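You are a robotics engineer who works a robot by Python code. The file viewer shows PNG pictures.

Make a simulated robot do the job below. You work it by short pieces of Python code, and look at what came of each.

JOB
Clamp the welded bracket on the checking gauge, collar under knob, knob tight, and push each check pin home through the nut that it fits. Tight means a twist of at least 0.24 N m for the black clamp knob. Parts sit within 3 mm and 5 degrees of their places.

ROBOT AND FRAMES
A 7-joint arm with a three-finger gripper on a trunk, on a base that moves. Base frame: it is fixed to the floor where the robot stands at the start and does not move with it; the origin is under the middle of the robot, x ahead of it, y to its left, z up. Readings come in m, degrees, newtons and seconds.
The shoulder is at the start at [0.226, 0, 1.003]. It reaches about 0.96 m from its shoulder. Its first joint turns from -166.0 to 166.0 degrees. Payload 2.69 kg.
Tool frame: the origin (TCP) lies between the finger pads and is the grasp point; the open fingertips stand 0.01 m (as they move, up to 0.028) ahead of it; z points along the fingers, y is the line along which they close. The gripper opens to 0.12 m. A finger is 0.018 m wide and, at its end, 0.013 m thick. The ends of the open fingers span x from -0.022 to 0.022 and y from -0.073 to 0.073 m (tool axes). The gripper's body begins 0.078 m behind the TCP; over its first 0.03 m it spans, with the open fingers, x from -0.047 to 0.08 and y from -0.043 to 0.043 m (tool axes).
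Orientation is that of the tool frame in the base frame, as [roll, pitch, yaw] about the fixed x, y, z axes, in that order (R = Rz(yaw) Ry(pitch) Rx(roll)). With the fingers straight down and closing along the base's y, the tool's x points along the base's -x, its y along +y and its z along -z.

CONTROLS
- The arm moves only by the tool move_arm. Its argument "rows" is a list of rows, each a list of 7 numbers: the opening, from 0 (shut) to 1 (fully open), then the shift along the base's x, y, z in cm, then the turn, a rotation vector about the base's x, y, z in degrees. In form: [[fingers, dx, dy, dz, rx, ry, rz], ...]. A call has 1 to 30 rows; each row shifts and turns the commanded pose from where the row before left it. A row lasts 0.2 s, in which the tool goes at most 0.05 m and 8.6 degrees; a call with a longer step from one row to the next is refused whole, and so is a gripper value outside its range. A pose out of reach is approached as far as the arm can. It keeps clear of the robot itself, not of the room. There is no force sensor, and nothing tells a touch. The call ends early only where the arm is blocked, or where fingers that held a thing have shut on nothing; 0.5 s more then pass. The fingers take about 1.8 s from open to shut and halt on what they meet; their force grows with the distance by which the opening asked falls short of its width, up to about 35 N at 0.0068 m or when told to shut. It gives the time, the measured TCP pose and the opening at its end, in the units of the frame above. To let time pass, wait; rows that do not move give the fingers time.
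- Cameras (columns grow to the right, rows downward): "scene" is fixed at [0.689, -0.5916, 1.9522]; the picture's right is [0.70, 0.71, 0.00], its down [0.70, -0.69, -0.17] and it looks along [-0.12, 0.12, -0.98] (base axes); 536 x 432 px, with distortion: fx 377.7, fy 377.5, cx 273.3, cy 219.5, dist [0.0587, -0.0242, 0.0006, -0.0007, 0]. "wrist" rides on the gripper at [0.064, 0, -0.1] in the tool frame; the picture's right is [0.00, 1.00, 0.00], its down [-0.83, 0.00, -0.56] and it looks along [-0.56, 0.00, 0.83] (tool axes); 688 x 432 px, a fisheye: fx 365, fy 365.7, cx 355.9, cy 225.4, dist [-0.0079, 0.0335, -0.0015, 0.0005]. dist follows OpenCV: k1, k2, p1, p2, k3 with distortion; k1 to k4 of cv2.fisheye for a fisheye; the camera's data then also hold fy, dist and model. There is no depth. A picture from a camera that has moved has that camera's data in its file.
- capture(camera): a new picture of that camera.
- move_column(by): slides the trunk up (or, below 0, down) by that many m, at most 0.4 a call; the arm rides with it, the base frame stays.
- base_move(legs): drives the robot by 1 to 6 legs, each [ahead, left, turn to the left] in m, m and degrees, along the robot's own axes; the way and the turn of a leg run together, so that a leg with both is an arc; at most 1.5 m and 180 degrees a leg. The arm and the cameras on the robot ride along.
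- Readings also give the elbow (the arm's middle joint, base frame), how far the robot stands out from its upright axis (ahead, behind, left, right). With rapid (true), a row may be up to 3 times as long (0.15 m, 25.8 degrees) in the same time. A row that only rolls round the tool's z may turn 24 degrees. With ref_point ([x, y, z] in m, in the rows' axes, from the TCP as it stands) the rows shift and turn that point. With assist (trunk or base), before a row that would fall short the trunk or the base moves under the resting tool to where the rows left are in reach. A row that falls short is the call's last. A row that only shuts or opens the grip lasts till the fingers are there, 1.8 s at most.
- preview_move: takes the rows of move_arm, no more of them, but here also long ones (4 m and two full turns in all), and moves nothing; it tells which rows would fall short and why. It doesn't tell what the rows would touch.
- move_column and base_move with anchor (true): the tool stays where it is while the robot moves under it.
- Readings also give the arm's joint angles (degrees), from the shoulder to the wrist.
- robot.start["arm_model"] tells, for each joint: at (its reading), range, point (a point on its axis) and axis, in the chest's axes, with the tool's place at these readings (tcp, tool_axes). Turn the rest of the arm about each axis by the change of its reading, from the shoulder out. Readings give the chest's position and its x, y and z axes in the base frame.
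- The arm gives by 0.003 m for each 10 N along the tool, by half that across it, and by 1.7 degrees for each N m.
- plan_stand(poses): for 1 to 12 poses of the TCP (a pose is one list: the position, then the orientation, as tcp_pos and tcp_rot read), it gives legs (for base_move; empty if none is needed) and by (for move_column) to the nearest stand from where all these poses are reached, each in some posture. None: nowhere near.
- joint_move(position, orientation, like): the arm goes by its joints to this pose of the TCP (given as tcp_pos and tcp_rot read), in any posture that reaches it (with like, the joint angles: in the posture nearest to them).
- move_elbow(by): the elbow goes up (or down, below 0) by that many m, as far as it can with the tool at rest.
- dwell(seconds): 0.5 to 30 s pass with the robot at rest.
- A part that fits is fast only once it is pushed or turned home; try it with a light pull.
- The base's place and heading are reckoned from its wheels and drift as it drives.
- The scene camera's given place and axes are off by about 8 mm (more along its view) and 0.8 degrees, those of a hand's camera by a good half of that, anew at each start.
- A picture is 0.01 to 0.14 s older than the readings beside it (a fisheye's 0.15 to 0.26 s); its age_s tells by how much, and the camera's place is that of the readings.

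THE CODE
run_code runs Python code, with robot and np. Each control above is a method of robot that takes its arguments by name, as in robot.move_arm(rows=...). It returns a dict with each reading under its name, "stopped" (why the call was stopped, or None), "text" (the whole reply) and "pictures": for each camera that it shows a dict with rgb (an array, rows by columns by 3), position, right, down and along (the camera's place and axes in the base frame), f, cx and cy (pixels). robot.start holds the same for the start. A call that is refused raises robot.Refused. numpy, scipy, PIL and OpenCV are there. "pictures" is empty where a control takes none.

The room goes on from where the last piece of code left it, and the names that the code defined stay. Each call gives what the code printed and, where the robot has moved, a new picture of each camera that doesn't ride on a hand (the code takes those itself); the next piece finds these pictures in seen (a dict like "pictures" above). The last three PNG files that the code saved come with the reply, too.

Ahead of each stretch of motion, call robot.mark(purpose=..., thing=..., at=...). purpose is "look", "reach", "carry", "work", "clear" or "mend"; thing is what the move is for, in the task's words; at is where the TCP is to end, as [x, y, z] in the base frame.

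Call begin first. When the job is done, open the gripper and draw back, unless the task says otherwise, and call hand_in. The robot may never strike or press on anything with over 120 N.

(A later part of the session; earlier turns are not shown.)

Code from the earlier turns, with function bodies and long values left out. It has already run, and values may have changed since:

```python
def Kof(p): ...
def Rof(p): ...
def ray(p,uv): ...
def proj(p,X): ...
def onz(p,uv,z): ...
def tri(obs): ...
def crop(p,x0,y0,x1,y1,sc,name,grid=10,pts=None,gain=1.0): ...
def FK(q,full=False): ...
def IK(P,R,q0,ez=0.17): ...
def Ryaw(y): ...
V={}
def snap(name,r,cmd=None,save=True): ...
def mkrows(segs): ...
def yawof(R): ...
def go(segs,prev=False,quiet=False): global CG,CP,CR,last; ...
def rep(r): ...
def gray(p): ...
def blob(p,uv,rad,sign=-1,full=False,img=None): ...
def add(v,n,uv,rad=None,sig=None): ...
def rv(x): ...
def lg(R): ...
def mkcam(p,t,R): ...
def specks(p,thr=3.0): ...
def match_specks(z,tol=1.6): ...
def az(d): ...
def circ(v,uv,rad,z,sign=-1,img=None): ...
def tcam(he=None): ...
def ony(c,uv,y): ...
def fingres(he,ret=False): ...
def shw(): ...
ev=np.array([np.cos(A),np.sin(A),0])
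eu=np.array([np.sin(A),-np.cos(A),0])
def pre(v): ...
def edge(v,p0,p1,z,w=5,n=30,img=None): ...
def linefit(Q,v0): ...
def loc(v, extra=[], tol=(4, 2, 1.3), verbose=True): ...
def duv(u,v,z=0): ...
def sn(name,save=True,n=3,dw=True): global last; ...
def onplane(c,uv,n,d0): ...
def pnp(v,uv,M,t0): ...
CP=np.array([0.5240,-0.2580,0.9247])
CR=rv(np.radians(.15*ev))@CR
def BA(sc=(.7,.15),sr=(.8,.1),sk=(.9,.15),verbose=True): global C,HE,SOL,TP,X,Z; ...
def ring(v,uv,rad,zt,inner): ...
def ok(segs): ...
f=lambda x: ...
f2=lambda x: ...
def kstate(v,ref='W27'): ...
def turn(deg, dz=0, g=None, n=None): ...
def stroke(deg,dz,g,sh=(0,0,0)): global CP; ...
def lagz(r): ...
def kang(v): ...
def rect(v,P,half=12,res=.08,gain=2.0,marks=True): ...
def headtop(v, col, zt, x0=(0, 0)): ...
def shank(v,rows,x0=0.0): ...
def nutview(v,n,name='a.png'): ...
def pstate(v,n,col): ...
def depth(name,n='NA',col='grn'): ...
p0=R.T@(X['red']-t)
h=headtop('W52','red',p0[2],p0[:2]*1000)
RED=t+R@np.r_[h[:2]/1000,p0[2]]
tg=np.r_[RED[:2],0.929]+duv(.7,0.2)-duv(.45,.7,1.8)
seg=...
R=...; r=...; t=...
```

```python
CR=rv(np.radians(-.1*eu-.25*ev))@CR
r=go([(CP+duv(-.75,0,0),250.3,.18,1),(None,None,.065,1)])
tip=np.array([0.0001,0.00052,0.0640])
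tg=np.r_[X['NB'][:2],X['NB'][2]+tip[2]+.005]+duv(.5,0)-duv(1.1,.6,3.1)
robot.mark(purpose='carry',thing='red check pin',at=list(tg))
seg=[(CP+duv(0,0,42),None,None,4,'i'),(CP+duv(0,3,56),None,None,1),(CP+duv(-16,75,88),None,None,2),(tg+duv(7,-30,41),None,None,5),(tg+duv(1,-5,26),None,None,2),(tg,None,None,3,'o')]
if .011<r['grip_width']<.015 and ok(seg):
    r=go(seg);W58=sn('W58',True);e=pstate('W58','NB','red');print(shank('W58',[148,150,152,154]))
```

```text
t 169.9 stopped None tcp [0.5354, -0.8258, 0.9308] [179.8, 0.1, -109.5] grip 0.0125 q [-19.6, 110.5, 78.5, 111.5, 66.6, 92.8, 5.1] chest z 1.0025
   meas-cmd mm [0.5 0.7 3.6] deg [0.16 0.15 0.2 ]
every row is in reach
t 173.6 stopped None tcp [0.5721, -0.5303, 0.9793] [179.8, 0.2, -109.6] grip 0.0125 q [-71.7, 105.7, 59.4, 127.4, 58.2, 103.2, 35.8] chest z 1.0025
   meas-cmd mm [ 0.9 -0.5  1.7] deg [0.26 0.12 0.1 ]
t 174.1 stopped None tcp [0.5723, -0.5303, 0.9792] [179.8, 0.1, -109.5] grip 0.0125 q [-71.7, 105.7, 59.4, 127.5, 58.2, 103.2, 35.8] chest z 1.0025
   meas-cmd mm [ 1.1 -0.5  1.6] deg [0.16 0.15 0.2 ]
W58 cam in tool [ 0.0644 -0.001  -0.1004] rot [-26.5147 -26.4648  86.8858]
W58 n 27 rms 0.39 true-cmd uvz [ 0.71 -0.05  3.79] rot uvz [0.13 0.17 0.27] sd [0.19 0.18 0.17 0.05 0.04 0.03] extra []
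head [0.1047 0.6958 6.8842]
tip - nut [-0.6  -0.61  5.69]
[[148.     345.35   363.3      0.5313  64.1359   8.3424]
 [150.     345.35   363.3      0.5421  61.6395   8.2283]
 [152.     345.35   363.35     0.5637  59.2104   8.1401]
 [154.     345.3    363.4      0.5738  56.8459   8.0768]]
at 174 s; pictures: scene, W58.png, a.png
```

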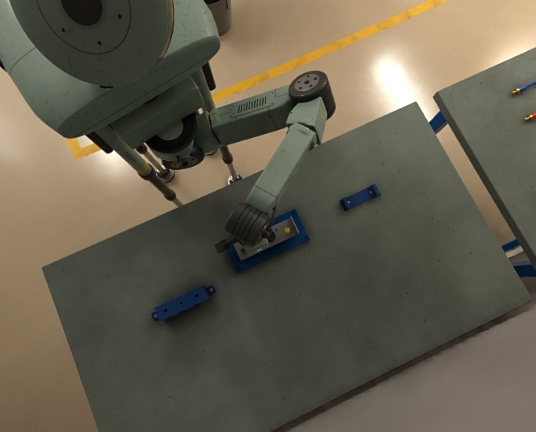

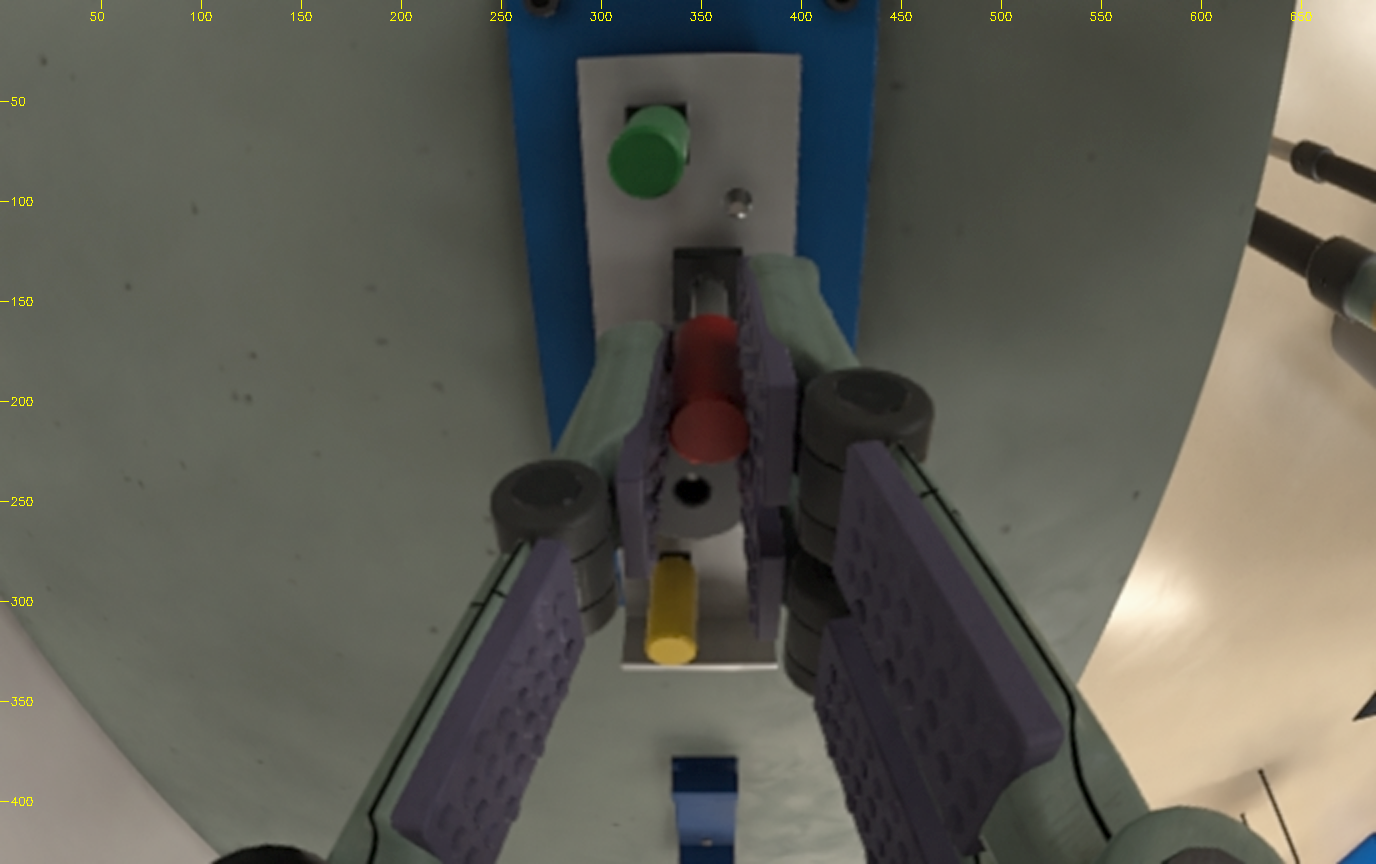

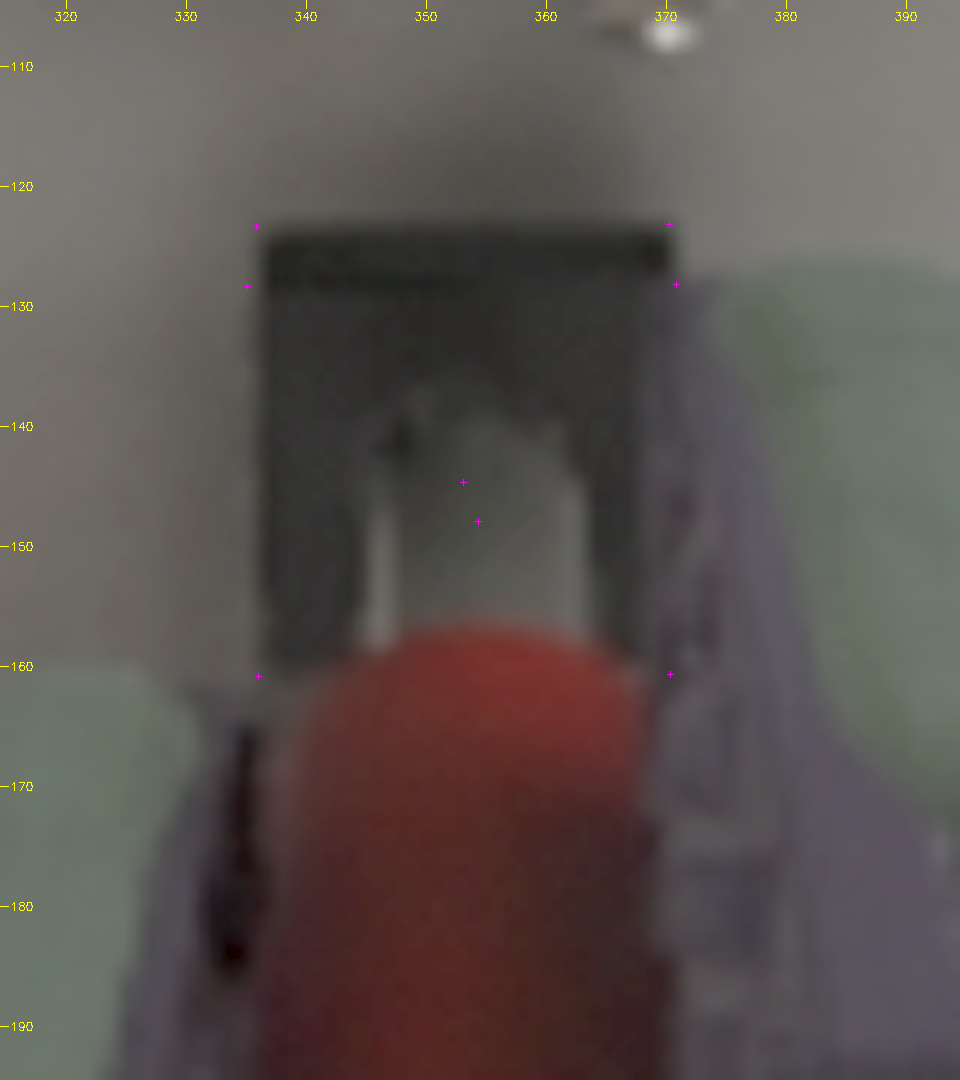

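```python
robot.mark(purpose='work',thing='red check pin',at=list(CP+duv(.5,.65,-32)))
r=go([(CP+duv(.5,.65,-2.5),None,None,2),(CP+duv(.5,.65,-9),None,None,3)])
W59=sn('W59',False);e=pstate('W59','NB','red')
```

```text
t 175.4 stopped None tcp [0.5714, -0.5291, 0.9705] [179.8, 0.1, -109.5] grip 0.0125 q [-71.8, 104.9, 60.6, 128.3, 59.4, 102.5, 35.8] chest z 1.0025
   meas-cmd mm [-0.5  0.2  1.9] deg [0.16 0.15 0.2 ]
t 175.9 stopped None tcp [0.5714, -0.5291, 0.9707] [179.8, 0.1, -109.5] grip 0.0125 q [-71.8, 104.9, 60.5, 128.3, 59.4, 102.5, 35.8] chest z 1.0025
   meas-cmd mm [-0.5  0.2  2.1] deg [0.16 0.15 0.2 ]
W59 cam in tool [ 0.0649 -0.0022 -0.0993] rot [-26.5336 -26.354   87.0108]
W59 n 22 rms 0.4 true-cmd uvz [0.79 0.39 2.69] rot uvz [0.1  0.16 0.26] sd [0.2  0.2  0.19 0.06 0.04 0.03] extra []
head [0.1853 0.6974 6.9727]
tip - nut [-0.02  0.45 -4.41]
at 176 s; pictures: scene, a.png
```

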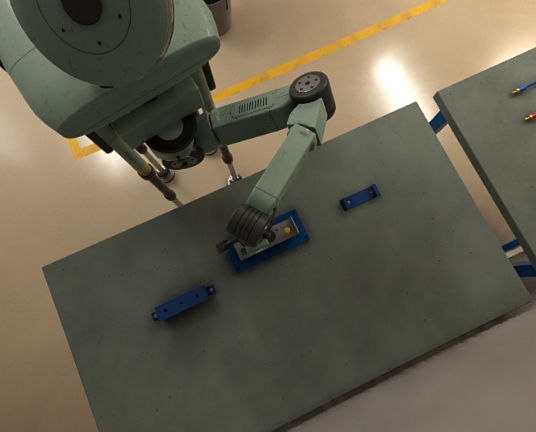

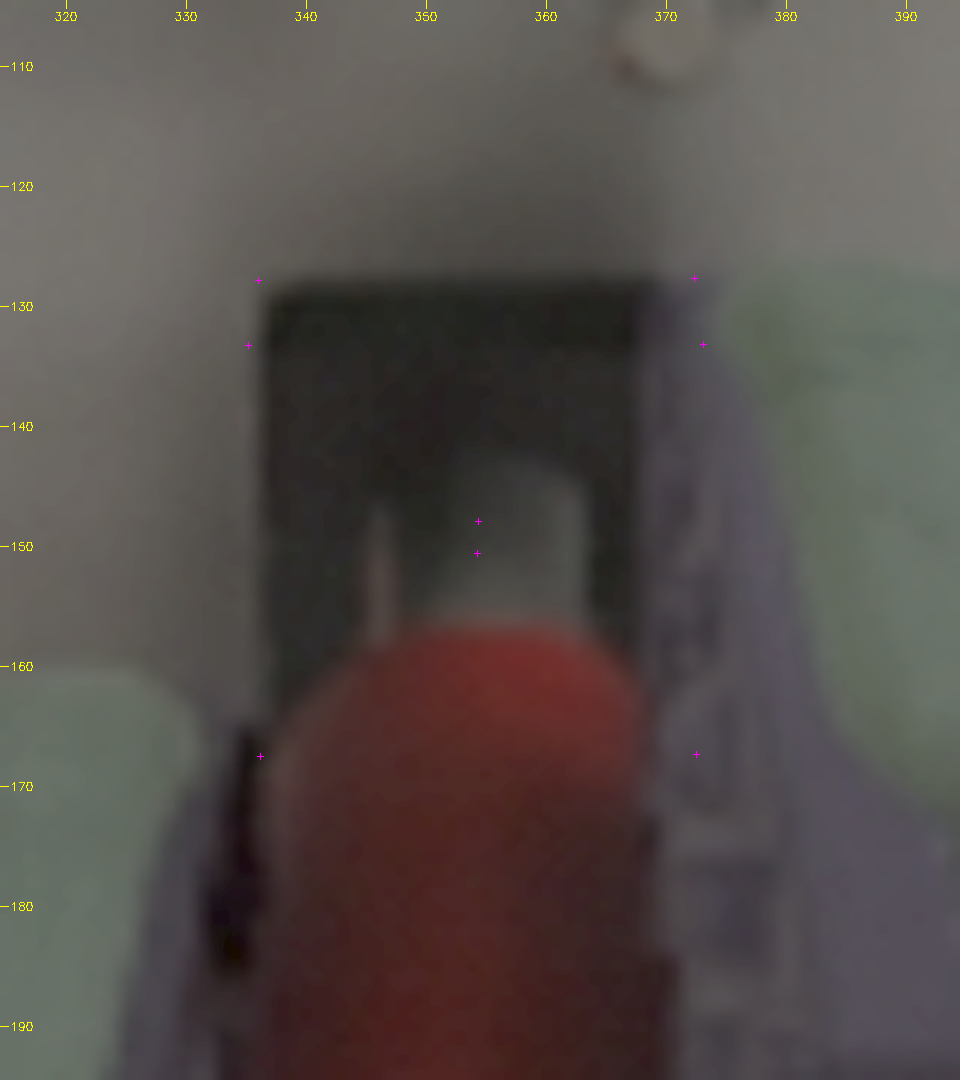

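```python
r=go([(CP+duv(0,-.2,-10),None,None,3)])
if r['tcp_pos'][2]-CP[2]<.0048:
    r=go([(CP+duv(0,0,-18),None,.04,5,'o')])
depth('W60','NB','red')
crop(V['W60'],0,0,688,432,2,'a.png',grid=50,gain=1.4);
```

```text
t 176.8 stopped None tcp [0.573, -0.5289, 0.9613] [179.9, 0.1, -109.5] grip 0.0125 q [-72.0, 104.2, 61.6, 129.2, 60.5, 101.8, 35.7] chest z 1.0025
   meas-cmd mm [1.2 0.6 2.7] deg [0.13 0.06 0.2 ]
t 178.0 stopped None tcp [0.5728, -0.5286, 0.9498] [-180.0, 0.1, -109.6] grip 0.0125 q [-72.1, 103.3, 63.1, 130.4, 62.1, 100.8, 35.4] chest z 1.0045
   meas-cmd mm [1.  0.9 9.2] deg [ 0.09 -0.03  0.1 ]
t 178.5 stopped None tcp [0.5728, -0.5286, 0.9498] [-180.0, 0.1, -109.6] grip 0.0125 q [-72.1, 103.3, 63.1, 130.4, 62.1, 100.8, 35.4] chest z 1.0043
   meas-cmd mm [1.  0.9 9.2] deg [ 0.09 -0.03  0.1 ]
W60 cam in tool [ 0.0645 -0.0021 -0.0986] rot [-26.5121 -26.4177  86.7279]
W60 n 20 rms 0.28 true-cmd uvz [0.82 0.7  8.9 ] rot uvz [ 0.1  -0.01  0.31] sd [0.2  0.19 0.2  0.07 0.05 0.04] extra []
   >>> head [-1.16  0.59  6.51] pin top above nut 31.77 true-cmd z 8.9
at 179 s; pictures: scene, a.png
```

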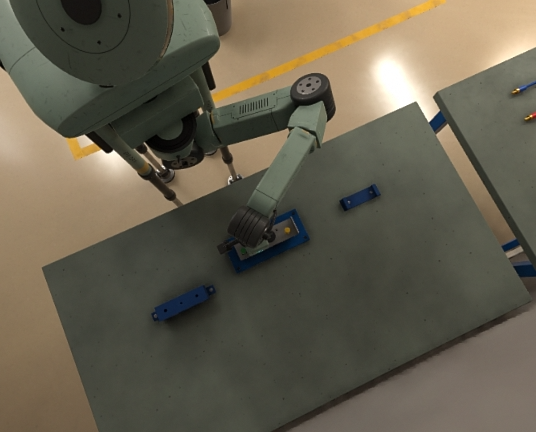

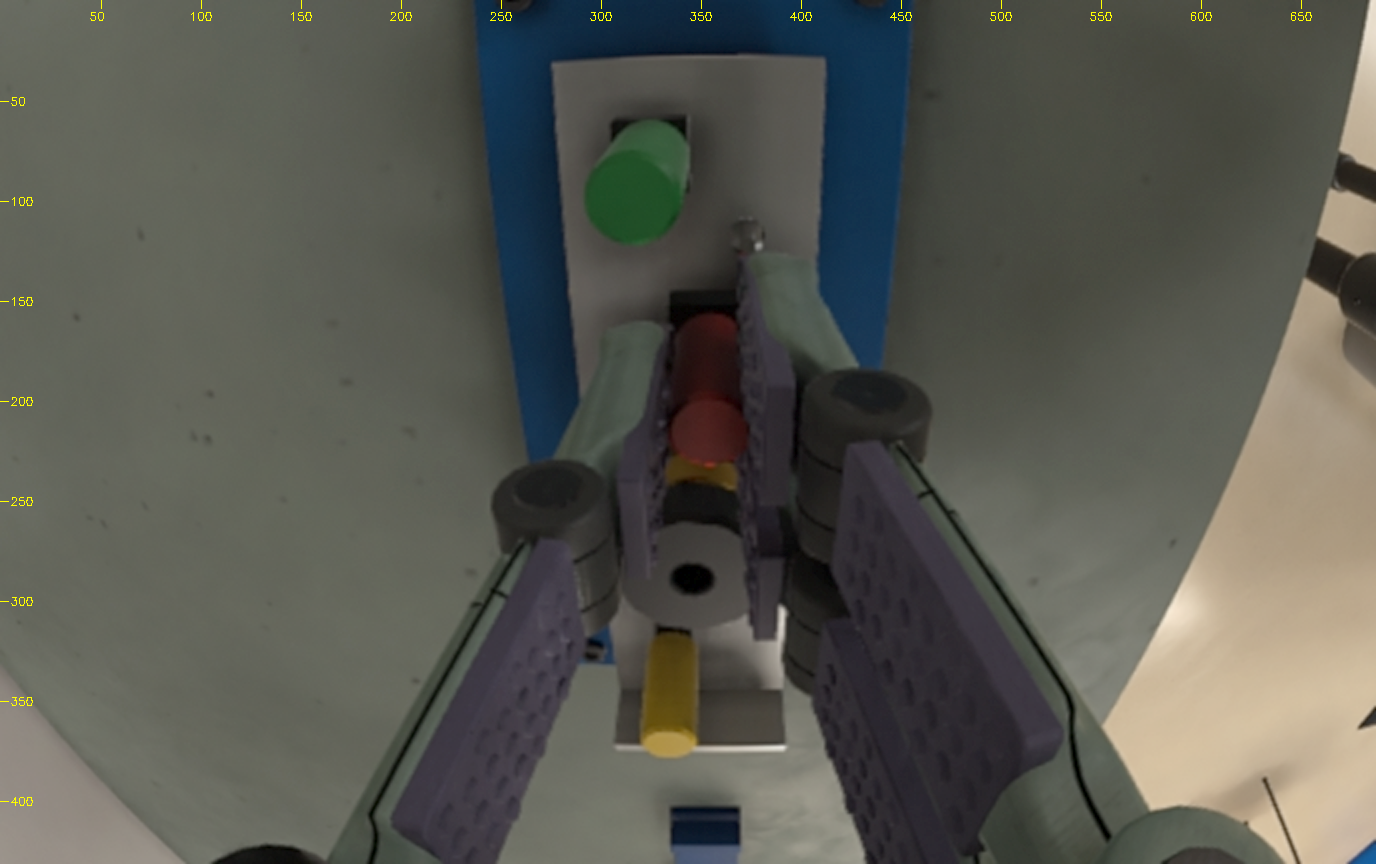

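```python
end=CP+duv(0,-110,85)
robot.mark(purpose='clear',thing='red check pin',at=list(end))
seg=[(CP+duv(0,0,5.5),None,None,1),(None,None,.24,1),(CP+duv(0,0,42),None,.24,2,'i'),(CP+duv(0,-18,62),None,.4,1),(end,None,1,5,'o')]
if ok(seg):
    r=go(seg);W61=sn('W61',True);t,R=loc('W61')
    tops=[X[n]+[0,0,.0316] for n in ['NA','NB','NC']]
    u=proj(C['W61'],X['KT']).astype(int);print(u)
    crop(W61,u[0]-60,u[1]-110,u[0]+60,u[1]+70,7,'a.png',gain=1.6,pts=[proj(C['W61'],P) for P in tops+[X['KT']]])
    ob=[(C['W61'],blob(W61,proj(C['W61'],X['KT']),4.5)),(C['W60'],blob(V['W60'],(346.3,289),9)),(C['W58'],blob(W58,(346.3,245.5),8)),(C['W41'],(425,428.3)),(C['W40'],(349.8,205.6)),(C['W36'],(354.5,203.2))]
    print('knob top',tri(ob),'gauge top',Z['gtop'],'knob height',X['knob'][2]-Z['tab'],'collar',X['col'][2]-Z['tab'])
```

```text
every row is in reach
t 181.3 stopped None tcp [0.5372, -0.6334, 1.0286] [-179.9, 0.3, -109.3] grip 0.1204 q [-56.8, 116.4, 56.6, 122.6, 49.5, 100.3, 21.9] chest z 1.0022
   meas-cmd mm [ 2.1 -0.2  3. ] deg [ 0.25 -0.19  0.4 ]
t 181.8 stopped None tcp [0.5373, -0.633, 1.0283] [180.0, 0.2, -109.3] grip 0.1204 q [-56.9, 116.3, 56.6, 122.7, 49.5, 100.3, 22.0] chest z 1.0022
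   meas-cmd mm [2.2 0.2 2.7] deg [ 0.19 -0.07  0.4 ]
W61 cam in tool [ 0.0637  0.0011 -0.0988] rot [-26.5306 -26.3035  87.0414]
W61 n 33 rms 0.57 true-cmd uvz [0.84 1.54 3.76] rot uvz [0.24 0.07 0.38] sd [0.21 0.18 0.24 0.05 0.06 0.02] extra []
[350 318]
knob top (array([ 0.5902, -0.4896,  0.9328]), [array([0.1, 0.1]), array([-0.4, -0. ]), array([-0.4, -0.2]), array([ 0.4, -0.1]), array([ 0.3, -0.2]), array([-0.2,  0.2])]) gauge top 0.9009813826633062 knob height 0.018428616570376644 collar 0.009852224753875705
at 182 s; pictures: scene, W61.png, a.png
```

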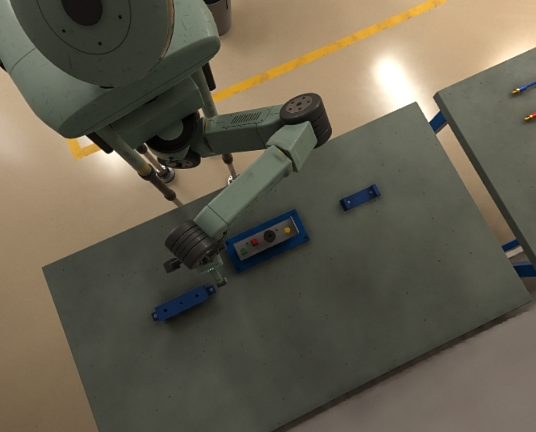

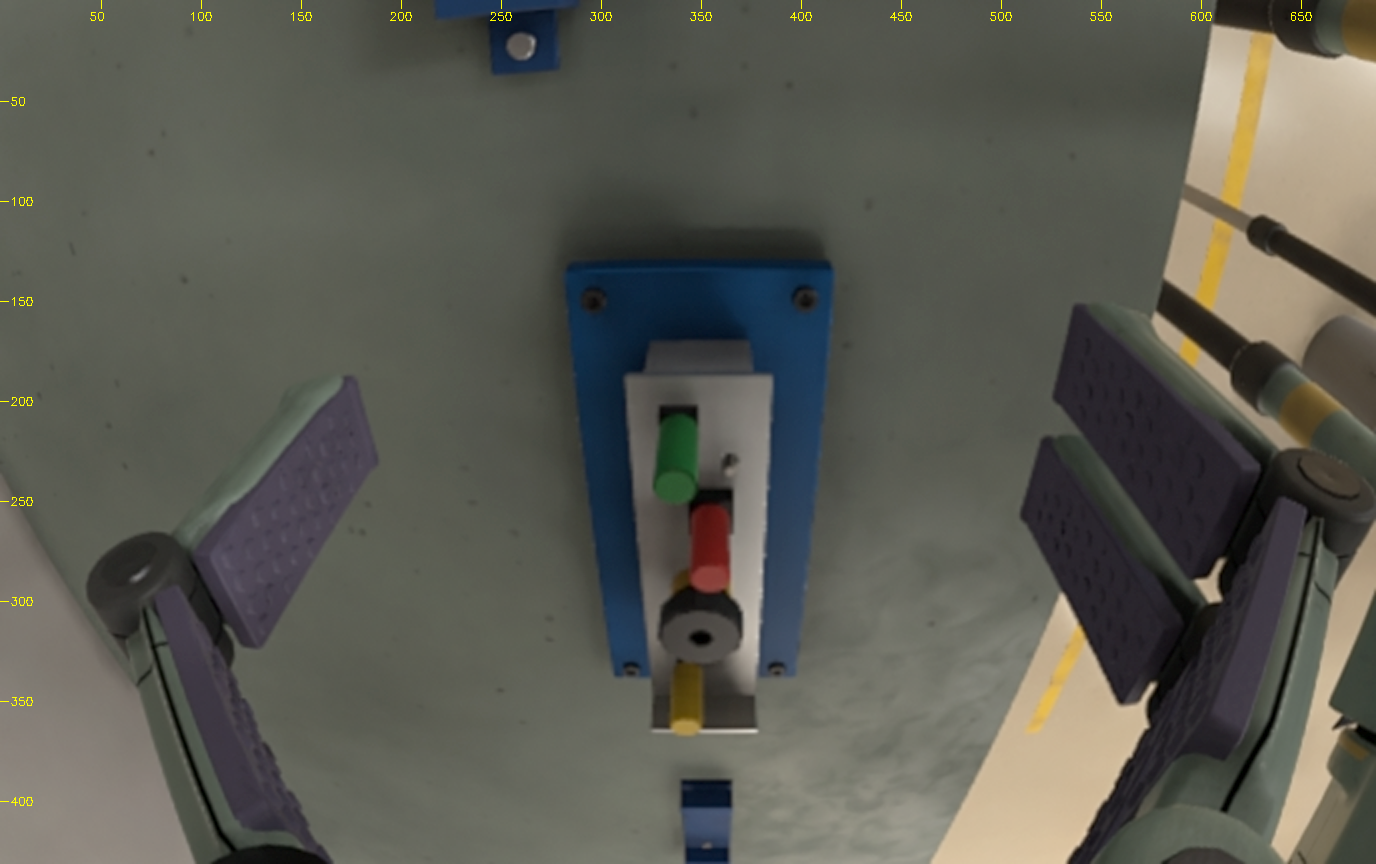

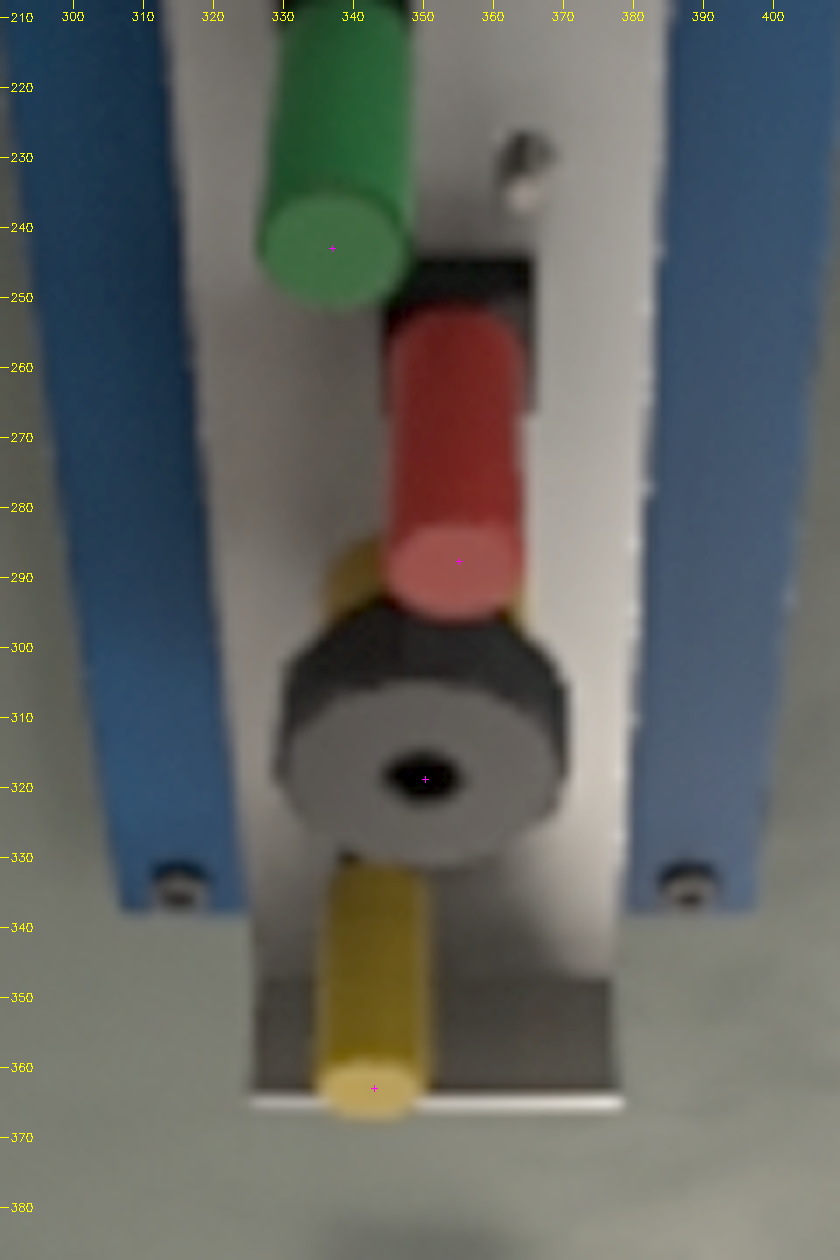

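Request:
hand_in()

```text
Handed in.
```

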